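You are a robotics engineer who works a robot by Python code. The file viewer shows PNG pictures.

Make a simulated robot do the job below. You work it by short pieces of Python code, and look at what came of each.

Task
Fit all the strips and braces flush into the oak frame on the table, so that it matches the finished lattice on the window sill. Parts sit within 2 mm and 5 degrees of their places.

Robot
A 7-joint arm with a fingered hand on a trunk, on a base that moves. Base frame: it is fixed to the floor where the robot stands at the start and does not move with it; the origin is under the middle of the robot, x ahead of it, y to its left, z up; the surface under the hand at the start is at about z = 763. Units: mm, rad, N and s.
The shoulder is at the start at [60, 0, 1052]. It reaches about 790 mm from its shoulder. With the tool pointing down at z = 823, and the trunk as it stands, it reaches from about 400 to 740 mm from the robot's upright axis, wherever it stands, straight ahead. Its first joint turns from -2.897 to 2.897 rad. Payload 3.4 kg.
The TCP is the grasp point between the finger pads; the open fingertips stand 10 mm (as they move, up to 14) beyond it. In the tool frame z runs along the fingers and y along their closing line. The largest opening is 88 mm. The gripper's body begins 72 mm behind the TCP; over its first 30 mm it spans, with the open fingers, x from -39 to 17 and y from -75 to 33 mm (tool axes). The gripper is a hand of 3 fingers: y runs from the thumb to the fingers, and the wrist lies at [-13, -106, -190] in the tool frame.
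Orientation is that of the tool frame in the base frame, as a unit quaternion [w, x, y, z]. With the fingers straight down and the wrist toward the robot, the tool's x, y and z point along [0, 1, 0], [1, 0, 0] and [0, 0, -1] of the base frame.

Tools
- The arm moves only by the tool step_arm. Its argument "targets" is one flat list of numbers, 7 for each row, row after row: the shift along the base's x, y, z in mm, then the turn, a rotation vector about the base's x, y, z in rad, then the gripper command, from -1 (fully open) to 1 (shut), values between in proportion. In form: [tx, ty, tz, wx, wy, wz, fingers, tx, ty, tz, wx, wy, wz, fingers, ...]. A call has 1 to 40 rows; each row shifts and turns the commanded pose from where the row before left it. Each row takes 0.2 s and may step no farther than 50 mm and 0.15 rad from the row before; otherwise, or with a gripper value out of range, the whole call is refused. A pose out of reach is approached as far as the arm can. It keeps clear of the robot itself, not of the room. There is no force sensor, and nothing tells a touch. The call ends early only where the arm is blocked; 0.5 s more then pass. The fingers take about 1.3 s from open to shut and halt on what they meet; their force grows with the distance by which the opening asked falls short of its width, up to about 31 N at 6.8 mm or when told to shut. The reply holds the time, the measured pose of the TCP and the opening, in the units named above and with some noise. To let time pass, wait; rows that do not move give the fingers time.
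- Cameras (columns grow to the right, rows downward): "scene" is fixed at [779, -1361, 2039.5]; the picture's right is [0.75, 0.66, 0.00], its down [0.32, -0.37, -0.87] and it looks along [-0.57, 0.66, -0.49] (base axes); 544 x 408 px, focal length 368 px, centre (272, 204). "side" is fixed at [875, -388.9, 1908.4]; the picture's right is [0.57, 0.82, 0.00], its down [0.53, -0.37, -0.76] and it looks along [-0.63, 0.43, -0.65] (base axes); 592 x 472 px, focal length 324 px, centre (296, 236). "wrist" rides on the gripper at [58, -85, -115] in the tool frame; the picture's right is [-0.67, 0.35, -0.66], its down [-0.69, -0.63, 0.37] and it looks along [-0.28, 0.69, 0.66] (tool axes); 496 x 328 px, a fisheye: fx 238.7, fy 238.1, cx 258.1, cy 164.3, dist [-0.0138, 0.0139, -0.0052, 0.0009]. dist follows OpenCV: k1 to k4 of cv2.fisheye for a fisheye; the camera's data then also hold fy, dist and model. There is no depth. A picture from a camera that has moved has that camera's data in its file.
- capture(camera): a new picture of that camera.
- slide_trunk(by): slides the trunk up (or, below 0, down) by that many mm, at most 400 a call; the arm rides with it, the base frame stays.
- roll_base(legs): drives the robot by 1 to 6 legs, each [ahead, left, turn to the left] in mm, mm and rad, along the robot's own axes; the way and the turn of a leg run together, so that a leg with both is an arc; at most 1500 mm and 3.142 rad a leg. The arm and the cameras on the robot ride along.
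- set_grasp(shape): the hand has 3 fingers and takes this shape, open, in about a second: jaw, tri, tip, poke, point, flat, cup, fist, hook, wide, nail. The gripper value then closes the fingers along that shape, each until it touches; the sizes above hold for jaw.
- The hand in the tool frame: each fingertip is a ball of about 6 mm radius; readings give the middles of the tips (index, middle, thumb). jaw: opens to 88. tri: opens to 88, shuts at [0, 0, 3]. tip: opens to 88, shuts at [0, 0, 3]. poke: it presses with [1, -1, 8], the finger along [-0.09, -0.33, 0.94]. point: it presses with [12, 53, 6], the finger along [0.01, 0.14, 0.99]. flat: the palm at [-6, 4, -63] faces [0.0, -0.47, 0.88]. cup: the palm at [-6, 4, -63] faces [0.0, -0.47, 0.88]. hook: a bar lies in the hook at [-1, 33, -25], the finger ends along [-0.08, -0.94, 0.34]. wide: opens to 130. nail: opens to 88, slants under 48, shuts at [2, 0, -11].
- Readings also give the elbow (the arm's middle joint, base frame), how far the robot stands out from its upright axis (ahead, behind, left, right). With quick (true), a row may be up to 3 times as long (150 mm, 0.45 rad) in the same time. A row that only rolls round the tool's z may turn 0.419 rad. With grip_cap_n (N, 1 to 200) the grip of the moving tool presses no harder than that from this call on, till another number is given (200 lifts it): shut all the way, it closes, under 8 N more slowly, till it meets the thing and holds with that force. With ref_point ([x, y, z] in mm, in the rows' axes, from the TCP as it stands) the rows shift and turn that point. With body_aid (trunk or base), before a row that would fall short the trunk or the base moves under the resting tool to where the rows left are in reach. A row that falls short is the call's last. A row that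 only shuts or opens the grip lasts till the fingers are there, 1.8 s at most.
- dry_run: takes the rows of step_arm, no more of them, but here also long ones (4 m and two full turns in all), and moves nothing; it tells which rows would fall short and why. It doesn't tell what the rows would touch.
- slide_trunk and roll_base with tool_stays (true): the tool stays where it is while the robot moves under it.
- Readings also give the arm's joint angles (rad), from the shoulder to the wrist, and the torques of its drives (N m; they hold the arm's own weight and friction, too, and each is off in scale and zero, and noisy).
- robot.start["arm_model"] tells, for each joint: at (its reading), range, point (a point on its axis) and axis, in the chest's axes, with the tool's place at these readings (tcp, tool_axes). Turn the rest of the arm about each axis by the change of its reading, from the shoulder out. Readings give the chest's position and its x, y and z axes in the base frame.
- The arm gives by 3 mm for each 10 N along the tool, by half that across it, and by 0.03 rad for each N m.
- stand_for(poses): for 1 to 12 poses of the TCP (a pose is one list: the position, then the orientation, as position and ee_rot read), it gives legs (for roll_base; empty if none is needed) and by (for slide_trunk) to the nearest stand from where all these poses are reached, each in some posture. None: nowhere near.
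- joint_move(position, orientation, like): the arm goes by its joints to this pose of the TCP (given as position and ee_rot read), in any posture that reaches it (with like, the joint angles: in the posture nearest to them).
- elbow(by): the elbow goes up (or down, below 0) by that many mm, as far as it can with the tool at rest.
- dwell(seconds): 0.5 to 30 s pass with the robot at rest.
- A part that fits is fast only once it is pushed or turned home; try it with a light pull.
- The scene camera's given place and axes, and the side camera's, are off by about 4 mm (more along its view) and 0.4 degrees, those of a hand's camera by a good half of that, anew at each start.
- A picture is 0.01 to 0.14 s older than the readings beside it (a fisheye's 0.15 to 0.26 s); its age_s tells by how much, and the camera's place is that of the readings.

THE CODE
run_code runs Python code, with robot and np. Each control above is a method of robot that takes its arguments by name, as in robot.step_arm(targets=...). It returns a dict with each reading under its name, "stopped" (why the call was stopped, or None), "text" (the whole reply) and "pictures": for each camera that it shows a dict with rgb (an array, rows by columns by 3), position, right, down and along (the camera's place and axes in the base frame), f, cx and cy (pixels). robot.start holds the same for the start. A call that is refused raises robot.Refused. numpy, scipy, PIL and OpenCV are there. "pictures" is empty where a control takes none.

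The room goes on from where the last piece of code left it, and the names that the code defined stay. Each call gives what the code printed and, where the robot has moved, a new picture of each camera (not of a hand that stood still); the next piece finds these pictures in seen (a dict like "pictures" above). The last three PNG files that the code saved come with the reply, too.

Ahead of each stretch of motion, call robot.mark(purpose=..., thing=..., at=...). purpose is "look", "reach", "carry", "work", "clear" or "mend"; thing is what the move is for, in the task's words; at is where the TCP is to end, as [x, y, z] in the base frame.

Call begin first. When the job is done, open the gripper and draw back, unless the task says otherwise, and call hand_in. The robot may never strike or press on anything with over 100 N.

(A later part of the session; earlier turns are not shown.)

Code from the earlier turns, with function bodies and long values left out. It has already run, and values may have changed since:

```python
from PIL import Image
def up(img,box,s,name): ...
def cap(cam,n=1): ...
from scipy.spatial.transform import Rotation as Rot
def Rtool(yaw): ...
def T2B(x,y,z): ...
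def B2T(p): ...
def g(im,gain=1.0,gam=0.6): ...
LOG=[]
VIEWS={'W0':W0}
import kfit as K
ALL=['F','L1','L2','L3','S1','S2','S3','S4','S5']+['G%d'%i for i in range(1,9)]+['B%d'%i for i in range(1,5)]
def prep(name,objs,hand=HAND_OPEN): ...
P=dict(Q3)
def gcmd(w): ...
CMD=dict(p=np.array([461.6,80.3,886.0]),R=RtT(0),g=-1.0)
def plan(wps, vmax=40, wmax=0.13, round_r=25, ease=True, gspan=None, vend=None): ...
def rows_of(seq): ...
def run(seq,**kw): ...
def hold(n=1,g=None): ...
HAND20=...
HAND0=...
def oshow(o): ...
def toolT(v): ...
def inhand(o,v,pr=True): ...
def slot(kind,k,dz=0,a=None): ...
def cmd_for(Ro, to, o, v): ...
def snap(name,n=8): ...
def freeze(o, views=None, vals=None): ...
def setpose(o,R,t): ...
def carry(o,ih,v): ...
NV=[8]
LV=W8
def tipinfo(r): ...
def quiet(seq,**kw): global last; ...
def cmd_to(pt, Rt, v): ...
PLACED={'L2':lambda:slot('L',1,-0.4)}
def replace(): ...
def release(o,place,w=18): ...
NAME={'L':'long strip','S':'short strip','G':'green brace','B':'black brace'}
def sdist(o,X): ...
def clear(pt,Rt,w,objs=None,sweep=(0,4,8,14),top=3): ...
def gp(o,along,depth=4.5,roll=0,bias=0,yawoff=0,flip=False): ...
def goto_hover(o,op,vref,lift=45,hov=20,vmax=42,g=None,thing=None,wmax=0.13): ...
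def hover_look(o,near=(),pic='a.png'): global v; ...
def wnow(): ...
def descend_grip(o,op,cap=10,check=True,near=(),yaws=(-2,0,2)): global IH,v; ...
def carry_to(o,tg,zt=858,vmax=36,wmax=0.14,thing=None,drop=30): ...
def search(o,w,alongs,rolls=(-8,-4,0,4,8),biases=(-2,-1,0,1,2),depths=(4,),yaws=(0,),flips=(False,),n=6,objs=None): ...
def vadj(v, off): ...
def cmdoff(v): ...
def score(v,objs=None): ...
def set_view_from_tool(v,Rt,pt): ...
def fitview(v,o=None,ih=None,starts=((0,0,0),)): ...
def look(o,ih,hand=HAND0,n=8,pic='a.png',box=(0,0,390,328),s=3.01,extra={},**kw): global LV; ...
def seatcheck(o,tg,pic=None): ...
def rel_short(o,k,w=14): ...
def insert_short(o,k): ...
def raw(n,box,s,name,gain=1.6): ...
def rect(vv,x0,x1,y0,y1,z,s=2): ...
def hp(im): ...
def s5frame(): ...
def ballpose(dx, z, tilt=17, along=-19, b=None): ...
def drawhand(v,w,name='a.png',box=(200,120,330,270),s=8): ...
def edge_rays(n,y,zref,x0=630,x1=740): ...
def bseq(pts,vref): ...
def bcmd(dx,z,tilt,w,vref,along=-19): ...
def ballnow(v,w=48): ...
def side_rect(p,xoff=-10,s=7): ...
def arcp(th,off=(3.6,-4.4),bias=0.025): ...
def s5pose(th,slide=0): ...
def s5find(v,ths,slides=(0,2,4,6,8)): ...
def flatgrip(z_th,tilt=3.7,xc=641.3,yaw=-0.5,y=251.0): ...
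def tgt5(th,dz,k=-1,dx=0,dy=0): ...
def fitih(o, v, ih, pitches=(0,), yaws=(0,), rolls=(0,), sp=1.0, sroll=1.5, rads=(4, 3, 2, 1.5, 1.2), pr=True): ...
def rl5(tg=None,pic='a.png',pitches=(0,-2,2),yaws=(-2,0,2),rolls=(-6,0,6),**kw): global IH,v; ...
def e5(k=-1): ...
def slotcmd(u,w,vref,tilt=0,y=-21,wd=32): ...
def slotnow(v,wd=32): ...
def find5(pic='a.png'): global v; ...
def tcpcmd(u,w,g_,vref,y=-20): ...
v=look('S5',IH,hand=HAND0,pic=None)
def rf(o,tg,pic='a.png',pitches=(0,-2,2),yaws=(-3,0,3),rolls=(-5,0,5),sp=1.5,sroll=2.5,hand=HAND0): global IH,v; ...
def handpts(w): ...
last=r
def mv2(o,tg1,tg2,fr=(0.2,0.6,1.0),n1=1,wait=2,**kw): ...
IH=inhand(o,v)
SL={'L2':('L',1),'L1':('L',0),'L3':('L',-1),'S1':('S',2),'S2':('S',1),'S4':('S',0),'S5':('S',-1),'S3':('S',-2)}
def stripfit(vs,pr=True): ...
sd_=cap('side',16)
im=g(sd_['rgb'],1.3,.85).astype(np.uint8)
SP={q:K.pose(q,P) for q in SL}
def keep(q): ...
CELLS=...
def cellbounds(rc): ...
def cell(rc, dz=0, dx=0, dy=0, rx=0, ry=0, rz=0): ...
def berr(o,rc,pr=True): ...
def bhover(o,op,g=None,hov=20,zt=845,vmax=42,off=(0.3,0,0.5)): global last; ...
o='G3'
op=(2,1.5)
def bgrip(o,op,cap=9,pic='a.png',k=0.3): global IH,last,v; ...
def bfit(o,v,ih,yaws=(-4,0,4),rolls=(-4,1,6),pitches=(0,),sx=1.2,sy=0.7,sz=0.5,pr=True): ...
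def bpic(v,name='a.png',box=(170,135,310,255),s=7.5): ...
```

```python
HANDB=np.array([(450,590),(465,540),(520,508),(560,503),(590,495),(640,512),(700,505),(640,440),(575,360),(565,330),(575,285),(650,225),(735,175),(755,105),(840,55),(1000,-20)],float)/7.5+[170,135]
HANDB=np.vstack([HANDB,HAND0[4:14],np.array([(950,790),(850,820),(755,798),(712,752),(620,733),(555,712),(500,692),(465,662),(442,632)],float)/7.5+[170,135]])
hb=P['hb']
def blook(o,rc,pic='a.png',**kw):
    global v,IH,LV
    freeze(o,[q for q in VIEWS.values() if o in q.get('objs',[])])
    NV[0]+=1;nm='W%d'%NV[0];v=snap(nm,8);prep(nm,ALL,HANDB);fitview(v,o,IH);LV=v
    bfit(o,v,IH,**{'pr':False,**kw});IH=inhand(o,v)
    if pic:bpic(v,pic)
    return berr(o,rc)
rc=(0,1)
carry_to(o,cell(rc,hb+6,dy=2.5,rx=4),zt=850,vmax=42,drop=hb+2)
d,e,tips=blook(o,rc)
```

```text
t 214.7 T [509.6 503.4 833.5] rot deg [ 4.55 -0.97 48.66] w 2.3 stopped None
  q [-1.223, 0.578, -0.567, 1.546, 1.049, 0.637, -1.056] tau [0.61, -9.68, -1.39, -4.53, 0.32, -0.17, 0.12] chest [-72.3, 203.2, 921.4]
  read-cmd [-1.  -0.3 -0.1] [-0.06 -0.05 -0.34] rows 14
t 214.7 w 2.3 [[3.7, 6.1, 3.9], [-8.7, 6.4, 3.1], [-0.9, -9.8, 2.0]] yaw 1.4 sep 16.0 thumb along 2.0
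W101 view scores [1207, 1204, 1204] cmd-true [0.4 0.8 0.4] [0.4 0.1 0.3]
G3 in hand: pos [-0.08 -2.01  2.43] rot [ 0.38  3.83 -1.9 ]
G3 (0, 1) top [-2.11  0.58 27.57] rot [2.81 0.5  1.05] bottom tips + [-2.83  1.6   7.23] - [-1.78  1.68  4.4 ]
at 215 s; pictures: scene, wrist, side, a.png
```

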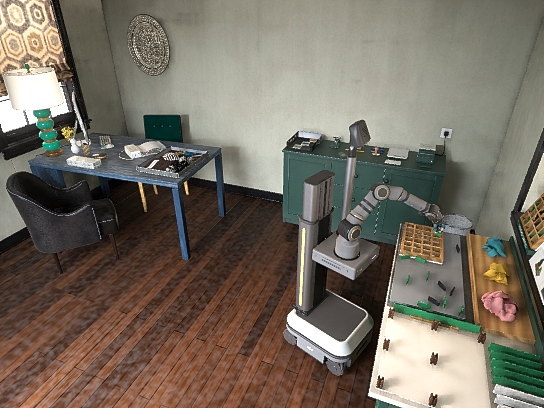

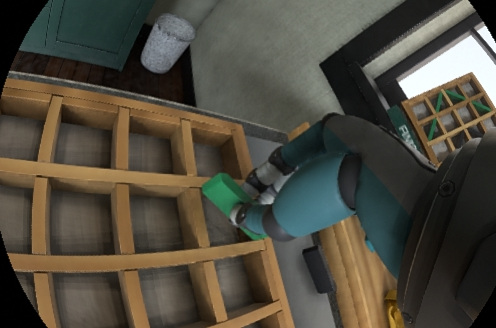

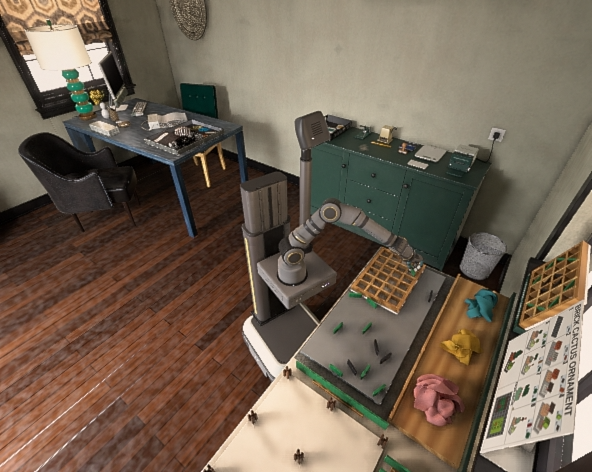

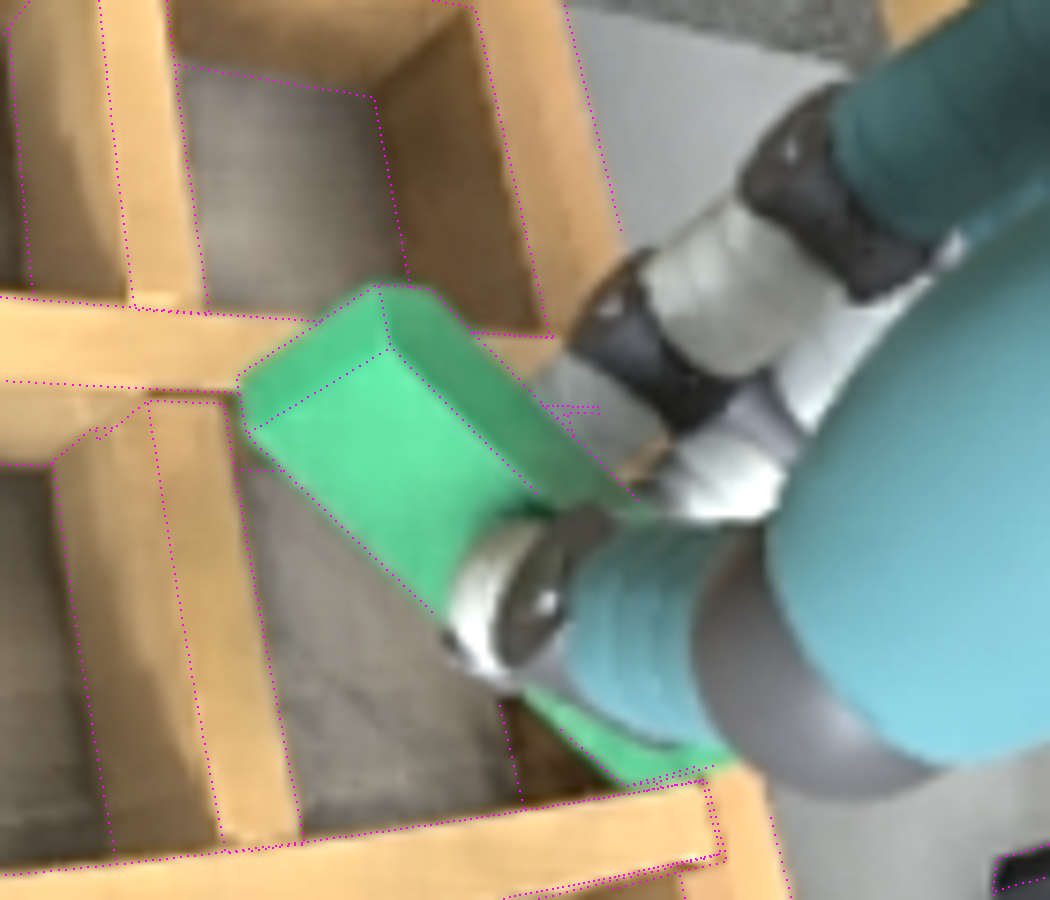

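```python
def mvs(o,tgs,wait=2,**kw):
    seq=[cmd_for(*t,o,LV)+(CMD['g'],) for t in tgs]
    return run(seq+[seq[-1]]*wait,**kw)
r=mvs(o,[cell(rc,hb+3.5,dy=2.5,rx=4),cell(rc,hb+1.5,dy=2.3,rx=4),cell(rc,hb-0.5,dy=1.5,rx=4),cell(rc,hb-0.7,dy=-0.7,rx=4)])
d,e,tips=blook(o,rc)
```

```text
t 216.1 T [513.3 503.5 826.5] rot deg [ 5.87 -0.76 47.67] w 2.2 stopped None
  q [-1.194, 0.592, -0.543, 1.55, 1.091, 0.627, -1.08] tau [0.56, -10.16, -1.7, -4.24, 0.32, -0.16, 0.06] chest [-72.3, 203.3, 921.5]
  read-cmd [-0.8  0.2 -0.6] [ 0.03 -0.2  -0.22] rows 6
W102 view scores [1211, 1211, 1210] cmd-true [0.8 0.3 0.5] [0.2 0.  0.2]
G3 in hand: pos [-0.07 -2.    2.47] rot [-1.21  3.98 -2.83]
G3 (0, 1) top [ 0.14 -1.64 20.94] rot [ 2.56  0.07 -0.93] bottom tips + [ 0.6  -0.7   0.48] - [-0.34 -0.63 -2.11]
at 216 s; pictures: scene, wrist, side, a.png
```

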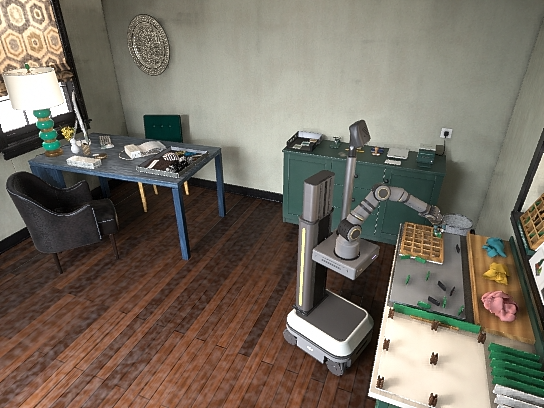

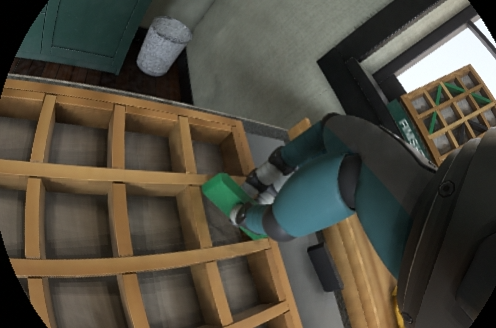

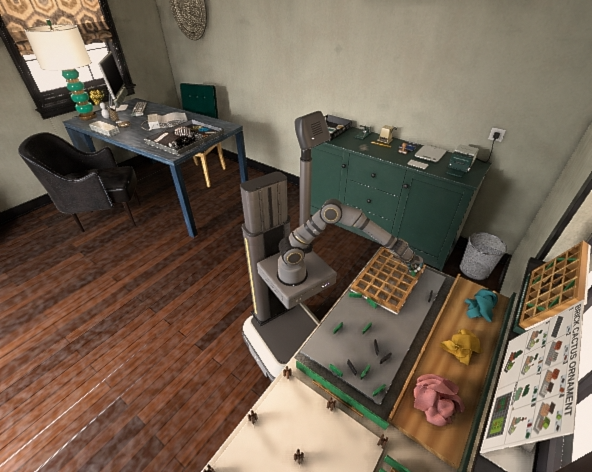

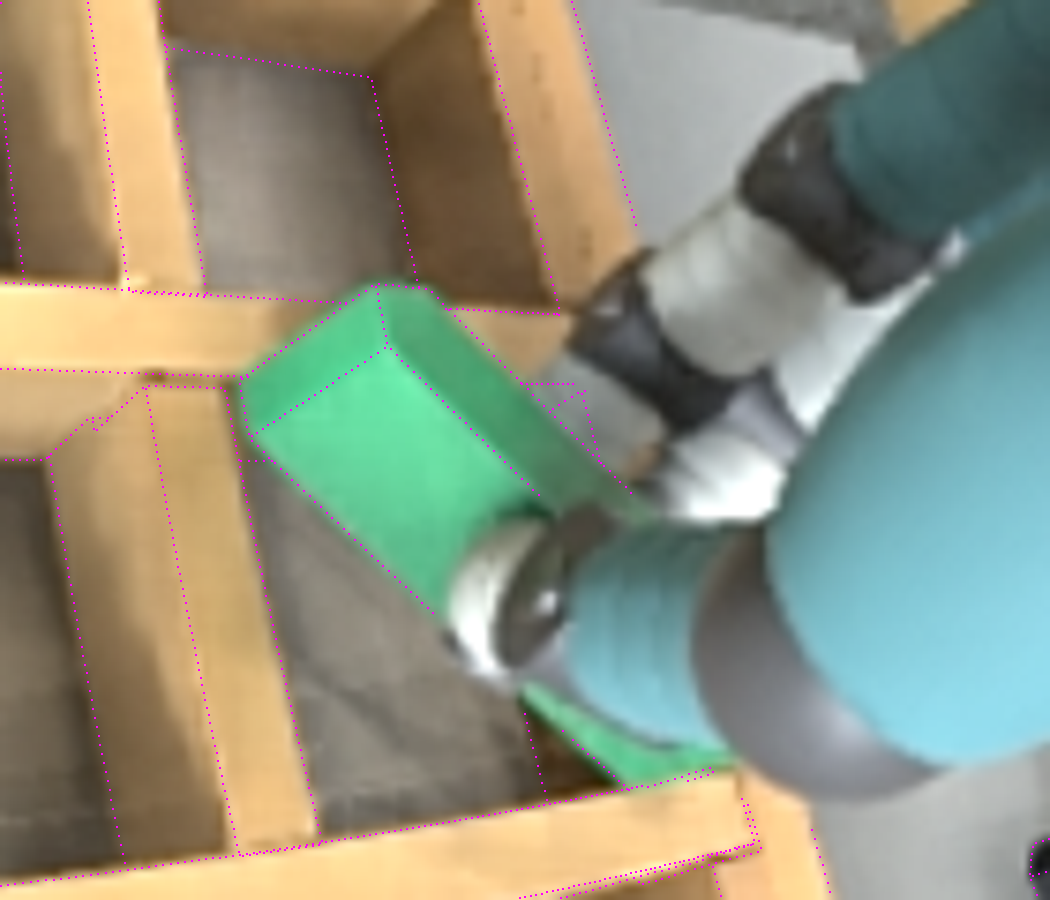

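```python
r=mvs(o,[cell(rc,hb-2.2,dy=-0.5,rx=1.8,rz=-0.3),cell(rc,hb-5,dy=-0.3,rx=0,rz=-0.3),cell(rc,hb-9,dy=0,rx=-0.3,rz=-0.3)],wait=1)
d,e,tips=blook(o,rc);print(r['joint torques'])
```

```text
t 217.1 T [512.8 505.1 817.5] rot deg [ 3.89 -2.68 48.52] w 1.7 stopped None
  q [-1.211, 0.588, -0.534, 1.578, 1.087, 0.569, -1.117] tau [1.26, -10.47, -0.98, -4.28, 0.37, -0.13, 0.04] chest [-72.2, 203.2, 921.4]
  read-cmd [-0.   0.7 -1.3] [ 0.27 -0.19 -0.12] rows 4
W103 view scores [1211, 1211, 1210] cmd-true [ 0.5  0.  -2.2] [-0.2 -0.3  0.2]
G3 in hand: pos [ 0.21 -2.78  2.41] rot [-2.2   6.24 -3.97]
G3 (0, 1) top [ 0.69 -0.75 15.43] rot [-0.8   2.19 -1.45] bottom tips + [ 0.57 -1.05 -6.75] - [-0.88 -1.03 -5.92]
[1.26, -10.47, -0.98, -4.28, 0.37, -0.13, 0.04]
at 217 s; pictures: scene, wrist, side, a.png
```

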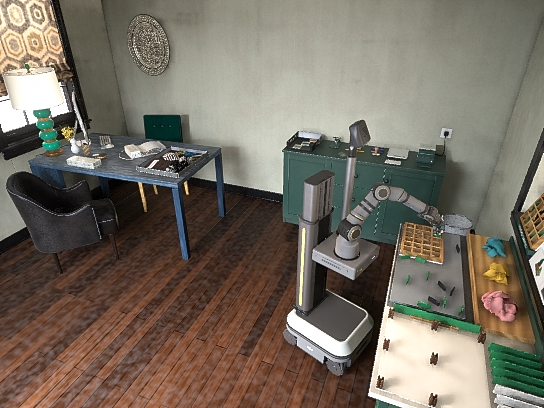

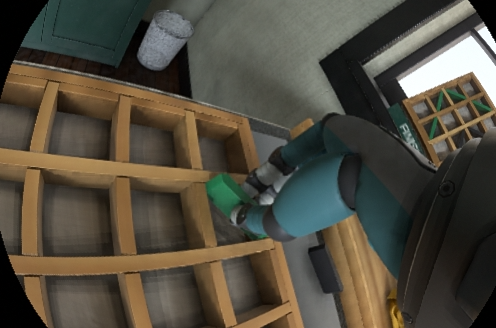

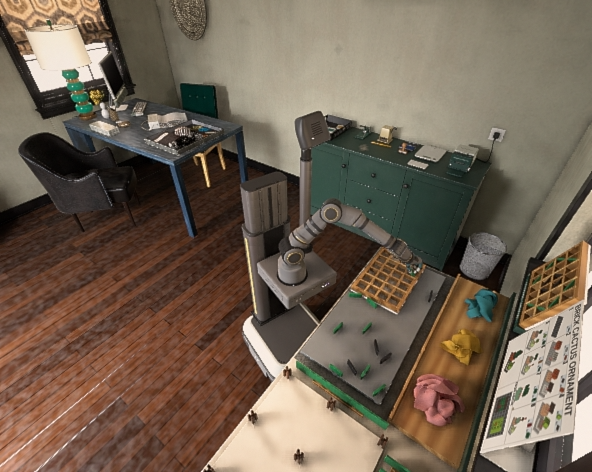

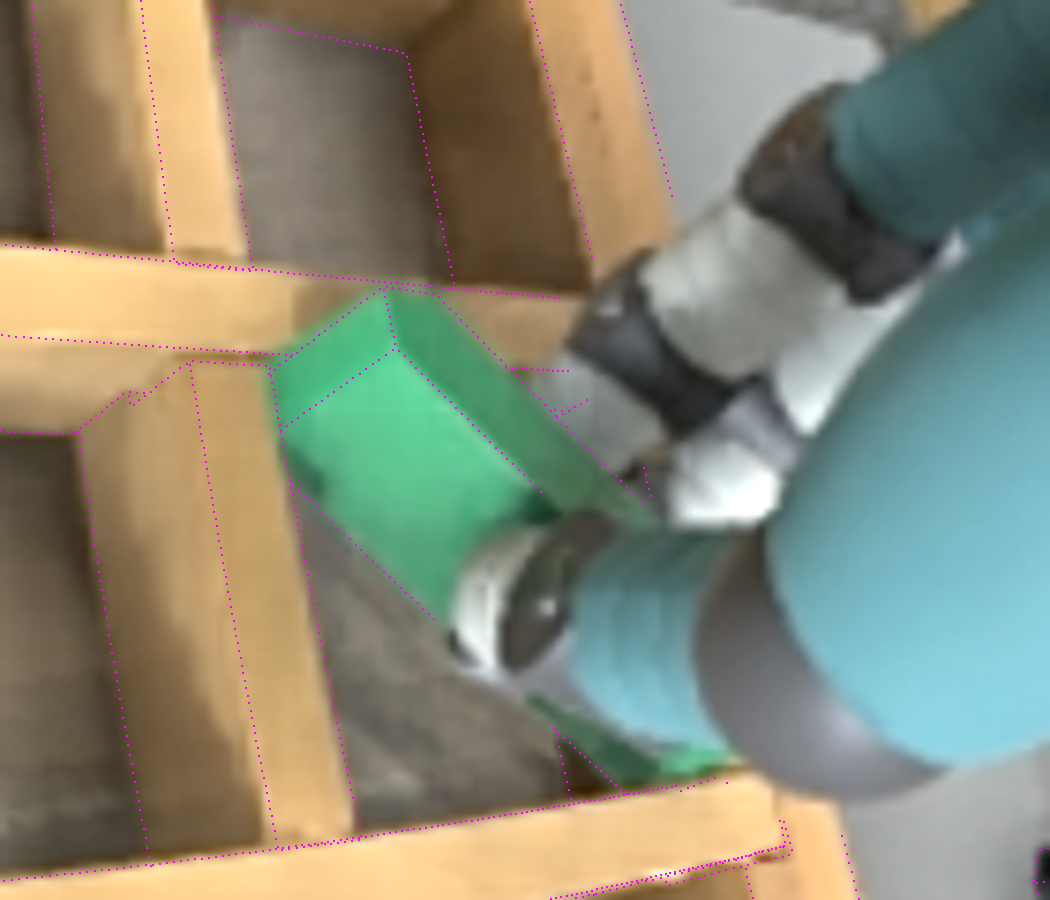

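```python
p0=CMD['p'].copy();seq=[(p0-[0,0,z],CMD['R'],1.0) for z in (3,6.5,8.3)]
r=run(seq+[seq[-1]]*2);d,e,tips=blook(o,rc,pic=None);print(r['joint torques'])
def brel(o,rc,w=12.5,pic='a.png'):
    global v,LV,last
    robot.mark(purpose='clear',thing=NAME[o[0]],at=[float(x) for x in T2B(*(CMD['p']+[0,0,35]))])
    r=quiet(hold(3,gcmd(w)))
    freeze(o,[q for q in VIEWS.values() if o in q.get('objs',[])])
    ALL.remove(o);v=look(None,None,hand=HAND20,pic=None);ALL.append(o);v['objs'].append(o)
    return bseat(o,rc,pic)
def bseat(o,rc,pic='a.png',dzs=(0,1.5,3,5)):
    res=[]
    for dz in dzs:
        setpose(o,*cell(rc,dz));f={o+'.'+k:(P[o+'.'+k],s) for k,s in (('x',.3),('y',.3),('z',1.5),('a',.7),('rx',1.0),('ry',1.0))}
        K.fit([v],P,f,rads=(2.2,1.6,1.2),only=[o],verbose=False);S=K.measure(v,K.samples(v,P,[o],step=1.0),1.5)
        res.append((sum((s['w']*np.exp(-.5*(s['off']/.35)**2)).sum()-0.3*len(s['w']) for s in S),{k:P[k] for k in f}))
    res.sort(key=lambda x:-x[0]);P.update(res[0][1]);out=berr(o,rc)
    if pic:bpic(v,pic)
    return out
brel(o,rc)
```

```text
t 218.2 T [513.4 504.2 810.3] rot deg [ 3.89 -2.68 48.52] w 1.7 stopped None
  q [-1.199, 0.602, -0.515, 1.583, 1.11, 0.552, -1.143] tau [0.98, -9.88, -1.14, -4.19, 0.3, -0.18, 0.03] chest [-72.3, 203.2, 921.5]
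  read-cmd [ 0.6 -0.1 -0.2] [ 0.27 -0.19 -0.12] rows 5
W104 view scores [1153, 1152, 1124] cmd-true [ 0.6 -0.4  0.4] [0.2 0.1 0.2]
G3 in hand: pos [ 0.57 -2.4   2.22] rot [-1.48  7.2  -2.56]
G3 (0, 1) top [1.27 0.06 4.37] rot [-0.68  3.15  0.05] bottom tips + [  0.04  -0.2  -17.71] - [  0.11  -0.2  -17.03]
[0.98, -9.88, -1.14, -4.19, 0.3, -0.18, 0.03]
t 219.9 w 10.2 [[4.8, 12.1, 4.8], [-9.0, 10.5, 3.2], [-0.4, -12.8, 3.5]] yaw -6.6 sep 24.1 thumb along -1.1
W105 view scores [1104, 1103, 1103] cmd-true [ 1.  -0.3  0.4] [0.2 0.1 0.2]
G3 (0, 1) top [-0.08 -0.03  0.13] rot [-0.06  0.21  0.08] bottom tips + [ -0.2   -0.05 -21.68] - [ -0.12  -0.05 -21.62]
at 220 s; pictures: scene, wrist, side, a.png
```

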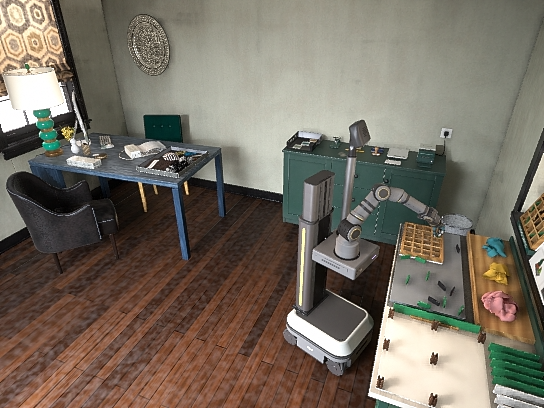

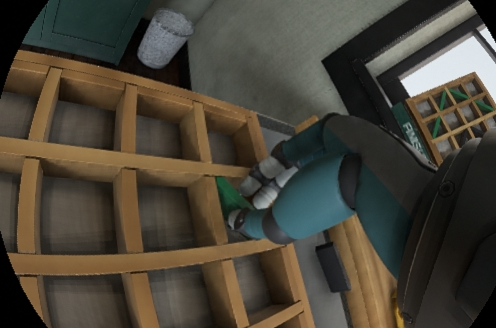

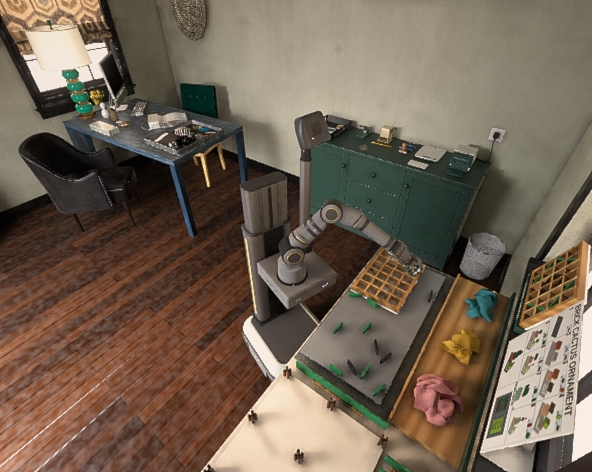

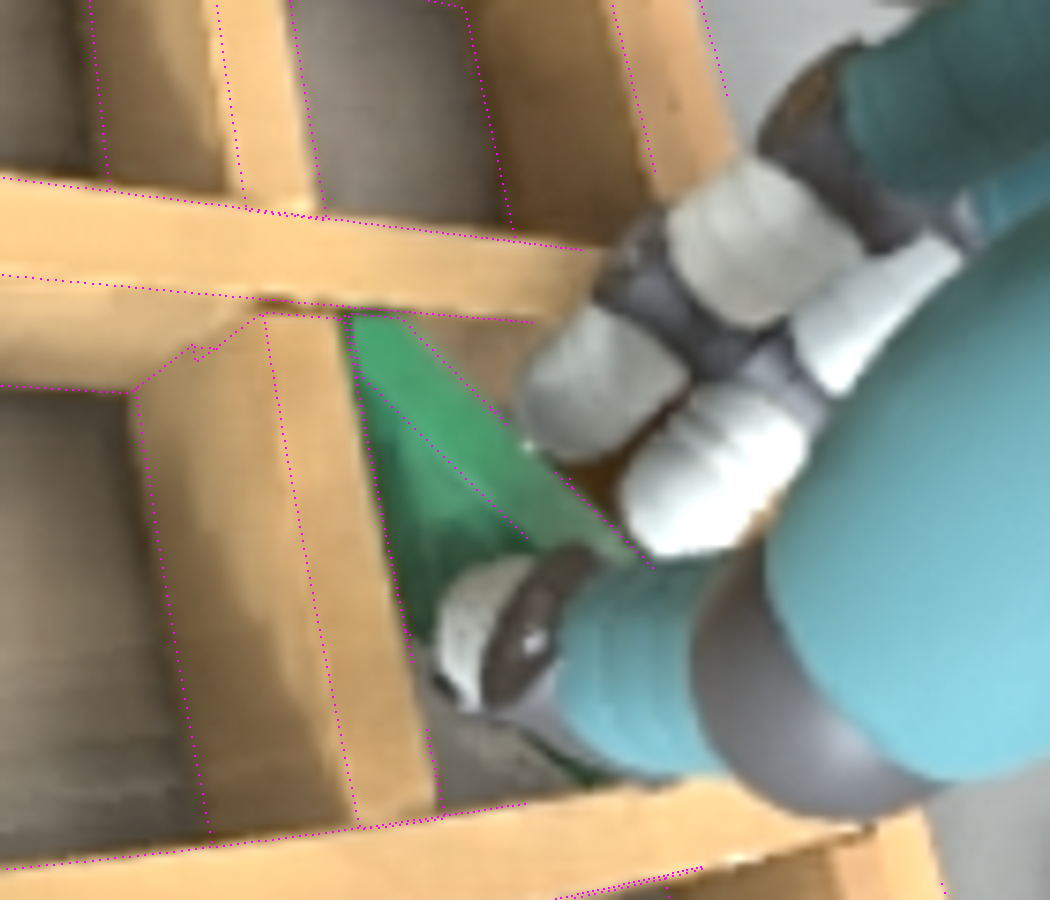

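```python
DONE={}
def fin(o,rc):
    R,t=cell(rc);PLACED[o]=lambda:(R,t);DONE[o]=rc;replace()
fin('G3',(0,1))
def pick(o,op=(2,1.5),near=(),w=16,pic='a.png',**kw):
    bhover(o,op,g=gcmd(w),**kw);a0=(P[o+'.x'],P[o+'.y'],P[o+'.a']);hover_look(o,near=near,pic='b.png')
    assert np.hypot(P[o+'.x']-a0[0],P[o+'.y']-a0[1])<2.5 and abs(P[o+'.a']-a0[2])<4,'moved?'
    c=clear(*gp(o,*op),wnow());assert c[0][0]>2.0,c
    bgrip(o,op,pic=pic)
o='B1';pick(o)
```

```text
t 222.2 T [632.7 439.8 820.1] rot deg [-0.2  -0.28 10.56] w 13.1 stopped None
  q [-1.192, 1.019, -0.927, 1.04, 0.836, 0.749, -0.126] tau [1.21, -11.69, -3.2, -3.17, 0.18, -0.43, 0.02] chest [-72.1, 203.3, 921.9]
  read-cmd [ 2.8 -0.2 -0.6] [-0.26 -0.23 -0.26] rows 11
t 222.2 w 13.1 [[5.0, 13.9, 3.5], [-8.5, 13.3, 3.8], [0.1, -15.0, 3.3]] yaw -2.5 sep 28.7 thumb along 0.6
W106 view scores [331, 330, 327] cmd-true [ 1.7 -1.6 -1.1] [0.6 0.2 0.4]
W106 n 510 med|r| 0.10 | 
B1 {'x': 629.39, 'y': 438.54, 'z': 0, 'a': 11.32, 'rx': 0.0, 'ry': 0.0}
clearance [(3.9, 'B1', 'thumb'), (43.2, 'F', 'thumb'), (50.9, 'S4', 'thumb')]
t 223.4 T [629.7 440.3 798.9] rot deg [-0.36 -0.3  10.92] w 13.1 stopped None
  q [-1.189, 1.033, -0.892, 1.075, 0.85, 0.693, -0.157] tau [1.45, -11.62, -3.22, -3.59, 0.18, -0.37, -0.01] chest [-71.5, 202.0, 921.2]
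  read-cmd [0.2 0.3 0.1] [-0.42 -0.22 -0.4 ] rows 4
t 224.7 w 1.5 [[5.5, 6.4, 3.9], [-10.7, 7.0, 3.7], [0.5, -9.0, 2.4]] yaw 2.1 sep 15.6 thumb along 3.7
W107 view scores [335, 334, 334] cmd-true [-0.5 -0.3  1.5] [0.2 0.1 0.3]
tool z below top 2.9
scores [(54, 14.8, 2.9, 0.2), (54, 14.8, 3.0, 0.2), (54, 14.9, 3.1, 0.2), (54, 14.9, 3.3, 0.2), (54, 14.8, 3.2, 0.2)]
B1 in hand: pos [-0.8  -1.67  3.13] rot [0.57 2.97 3.75]
B1 {'x': 629.53, 'y': 438.53, 'z': 0.2, 'a': 14.77, 'rx': 0.44, 'ry': 2.95}
at 225 s; pictures: scene, wrist, side, b.png, a.png
```

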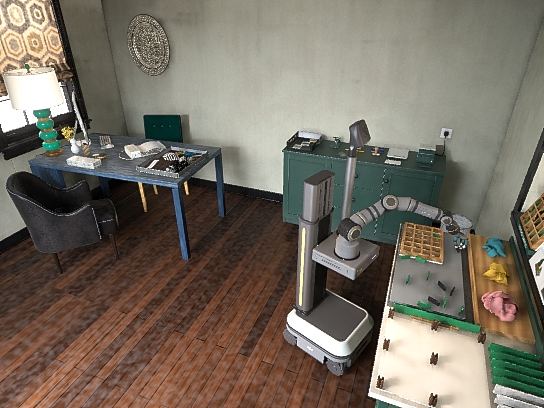

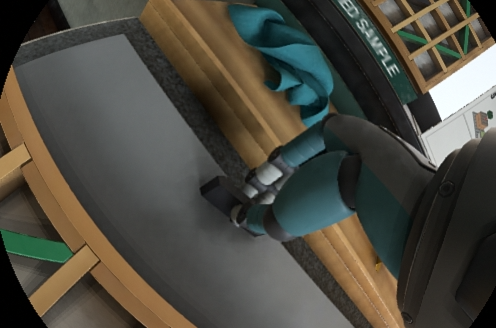

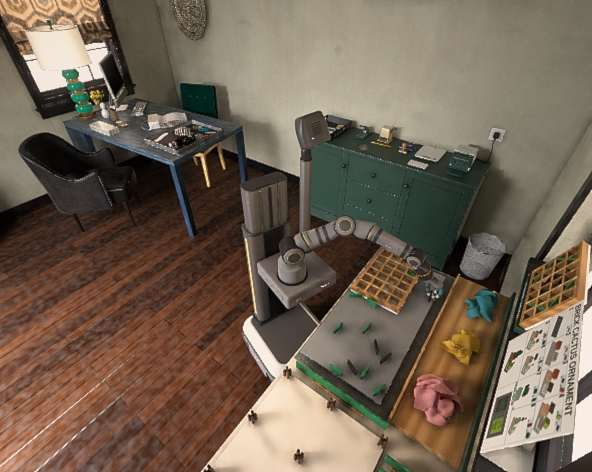

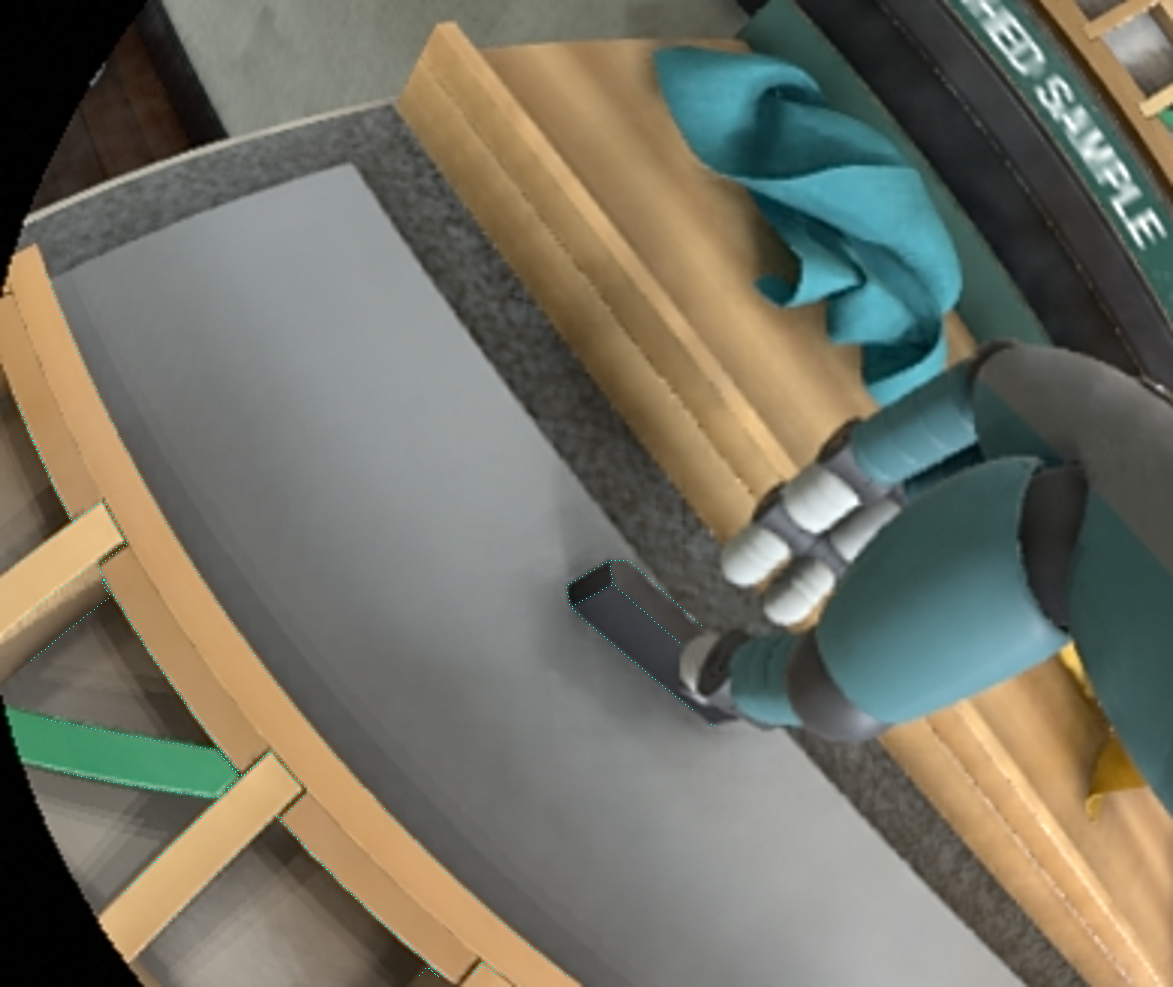

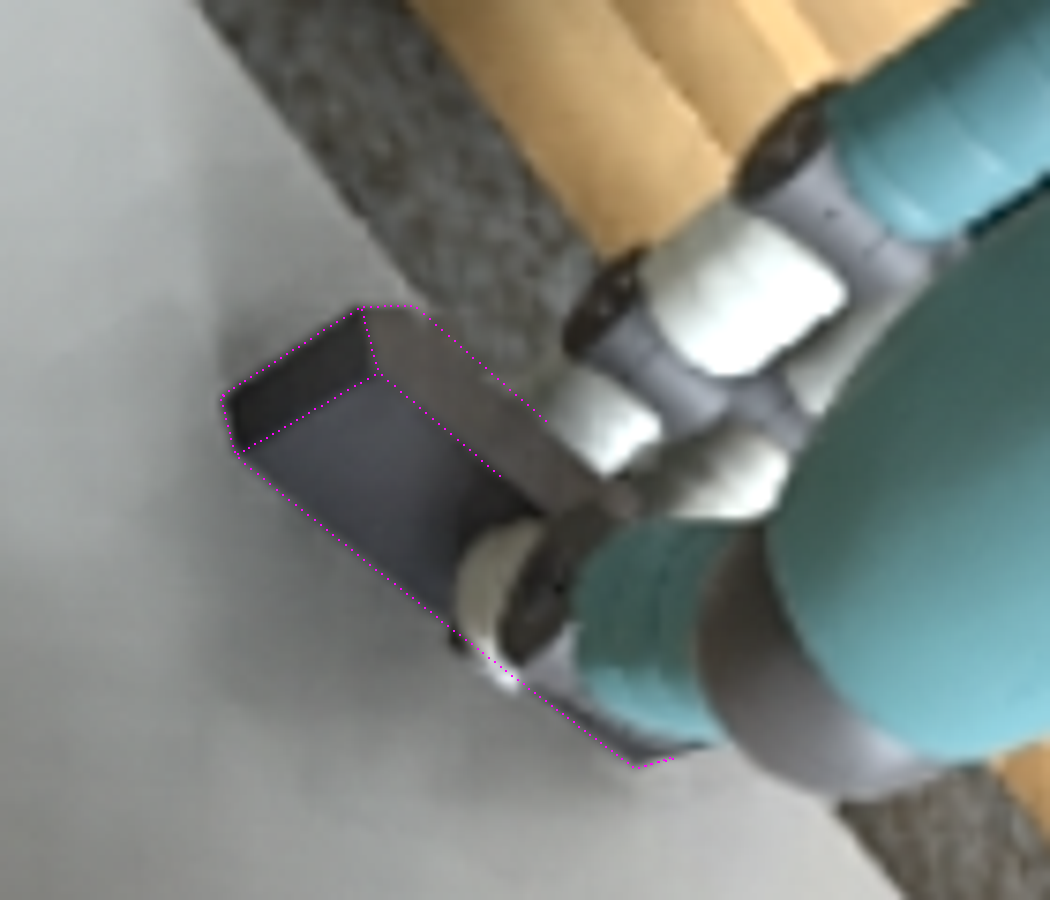

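```python
def bfit(o,v,ih,yaws=(-4,0,4),rolls=(-4,0,4),pitches=(0,),sx=1.2,sz=0.4,sr=0.8,pr=True):
    res=[];B=Rtool(0);piv=np.array([0,0,3.]);Rt,pt=toolT(v)
    for a in yaws:
      for b in rolls:
        for c in pitches:
            D=B.T@K.rv(np.radians([c,b,a]))@B
            carry(o,(D@ih[0],piv+D@(ih[1]-piv)),v)
            f={o+'.'+k:(P[o+'.'+k],s) for k,s in (('x',sx),('y',sx),('z',sz),('a',3),('rx',sr),('ry',3))}
            K.fit([v],P,f,rads=(3,2.2,1.6,1.2),only=[o],verbose=False)
            S=K.measure(v,K.samples(v,P,[o],step=1.0),1.5)
            sc=sum((s['w']*np.exp(-.5*(s['off']/.35)**2)).sum()-0.3*len(s['w']) for s in S)
            res.append((sc,(c,b,a),{k:P[k] for k in f}))
    res.sort(key=lambda x:-x[0]);P.update(res[0][2])
    if pr:print('scores',[(round(x[0]),round(x[2][o+'.a'],1),round(x[2][o+'.ry'],1),round(x[2][o+'.z'],1)) for x in res[:5]])
def run(seq,**kw):
    global last
    r=robot.step_arm(targets=rows_of(seq),**kw);last=r
    CMD.update(p=np.array(seq[-1][0],float),R=seq[-1][1],g=seq[-1][2]);LOG.append({k:x for k,x in r.items() if k!='pictures'})
    p=B2T(r['position']);print('t',r['time_s'],'T',np.round(p,1),'read-cmd',np.round(p-CMD['p'],1),'w',r['width'],'tau',r['joint torques'][:6],'rows',len(seq))
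    if r['stopped'] or 'short' in r['text']: print(r['text']);raise Exception('stopped')
    return r
def bcarry(o,rc):
    carry_to(o,cell(rc,hb+6,dy=2.5,rx=4),zt=850,vmax=42,drop=hb+2)
    return blook(o,rc,pic='c.png')
def bdip(o,rc):
    mvs(o,[cell(rc,hb+3.5,dy=2.5,rx=4),cell(rc,hb+1.5,dy=2.3,rx=4),cell(rc,hb-0.5,dy=1.5,rx=4),cell(rc,hb-0.7,dy=-0.6,rx=4)])
    return blook(o,rc,pic='b.png')
def blevel(o,rc):
    mvs(o,[cell(rc,hb-2.0,dy=-0.5,rx=2),cell(rc,hb-4.5,dy=-0.2,rx=0),cell(rc,hb-7,dy=0,rx=0)])
    return blook(o,rc,pic='a.png')
def bdown(o,rc,dz=4.3,w=12.5):
    d,e,tips=berr(o,rc,False);p0=CMD['p'].copy();D=d[2]-dz
    Ro,to=cell(rc);lat=Ro@np.array([-np.clip(d[0],-1,1)*.5,-np.clip(d[1],-1,1)*.5,0])
    seq=[(p0+s*(lat-[0,0,D]),CMD['R'],1.0) for s in (0.3,0.72,1.0)]
    run(seq+[seq[-1]])
    return brel(o,rc,w=w)
def place(o,rc,stage=0):
    if stage<=0:
        d,e,tips=bcarry(o,rc)
        if not(abs(d[0])<5 and abs(d[1]-1)<5 and abs(e[2])<7 and abs(e[1])<7 and tips[1][2]>0.5): return 'check after carry'
    if stage<=1:
        d,e,tips=bdip(o,rc)
        if not(tips[1][2]<-1.2 and abs(tips[0][0])<1.4 and abs(tips[1][0])<1.5 and tips[0][1]<0.6): return 'check after dip'
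    if stage<=2:
        d,e,tips=blevel(o,rc)
        if not(max(tips[0][2],tips[1][2])<-4 and abs(e[0])<3.5): return 'check after level'
    d,e,tips=bdown(o,rc)
    if abs(d[2])<0.8 and abs(e[0])<1.5: fin(o,rc);return 'seated'
    return 'check seat'
rc=(1,3);print(place(o,rc))
```

```text
t 228.2 T [467.6 401.8 835.6] read-cmd [ 0.4 -0.6  1.4] w 0.6 tau [1.32, -7.9, -4.5, -2.49, -0.29, -0.09] rows 15
t 228.2 w 0.6 [[4.3, 6.6, 4.3], [-9.1, 7.5, 2.5], [-0.1, -9.6, 3.1]] yaw 3.8 sep 16.5 thumb along 3.4
W108 view scores [1527, 1527, 1526] cmd-true [-1.1  0.5 -1. ] [0.3 0.1 0.2]
B1 in hand: pos [-1.44 -1.68  2.83] rot [0.07 2.59 1.8 ]
B1 (1, 3) top [ 0.36  0.88 29.87] rot [ 3.6  -0.55 -1.89] bottom tips + [1.53 2.17 9.95] - [-0.35  2.32  6.31]
t 229.6 T [465.  401.3 825.9] read-cmd [0.1 0.7 0.5] w 0.6 tau [1.39, -8.29, -4.51, -2.93, -0.29, -0.18] rows 6
W109 view scores [1612, 1611, 1611] cmd-true [-1.1 -1.2  0.4] [0.3 0.1 0.2]
B1 in hand: pos [-1.22 -1.69  2.63] rot [-0.25  2.79  2.12]
B1 (1, 3) top [-0.92 -0.94 19.49] rot [3.67 0.21 0.38] bottom tips + [-1.19  0.39 -0.39] - [-0.82  0.51 -4.09]
t 230.6 T [465.7 401.9 819.4] read-cmd [-0.4  1.4 -1.1] w 1.0 tau [0.69, -7.19, -4.56, -2.27, -0.3, -0.11] rows 5
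W110 view scores [1551, 1550, 1548] cmd-true [-0.8 -1.2 -0.3] [0.1 0.1 0.4]
B1 in hand: pos [-1.19 -1.7   2.28] rot [0.31 2.88 1.84]
B1 (1, 3) top [-0.21 -0.21 15.16] rot [ 0.74  0.13 -0.51] bottom tips + [-0.    0.07 -6.24] - [-0.52  0.08 -6.99]
t 231.6 T [467.3 402.2 809.5] read-cmd [ 1.   1.7 -0.2] w 1.1 tau [0.55, -7.38, -4.13, -1.85, -0.23, 0.03] rows 4
t 233.6 w 12.4 [[4.7, 10.8, 3.3], [-8.9, 10.3, 3.3], [-0.3, -14.0, 1.6]] yaw -2.1 sep 24.6 thumb along 0.9
W111 view scores [1640, 1639, 1639] cmd-true [ 0.5 -2.1 -0.7] [0.3 0.2 0.4]
B1 (1, 3) top [0.05 0.3  0.18] rot [-1.11  0.74  0.34] bottom tips + [ -0.41  -0.13 -22.15] - [ -0.06  -0.12 -21.03]
seated
at 234 s; pictures: scene, wrist, side, c.png, b.png, a.png
```

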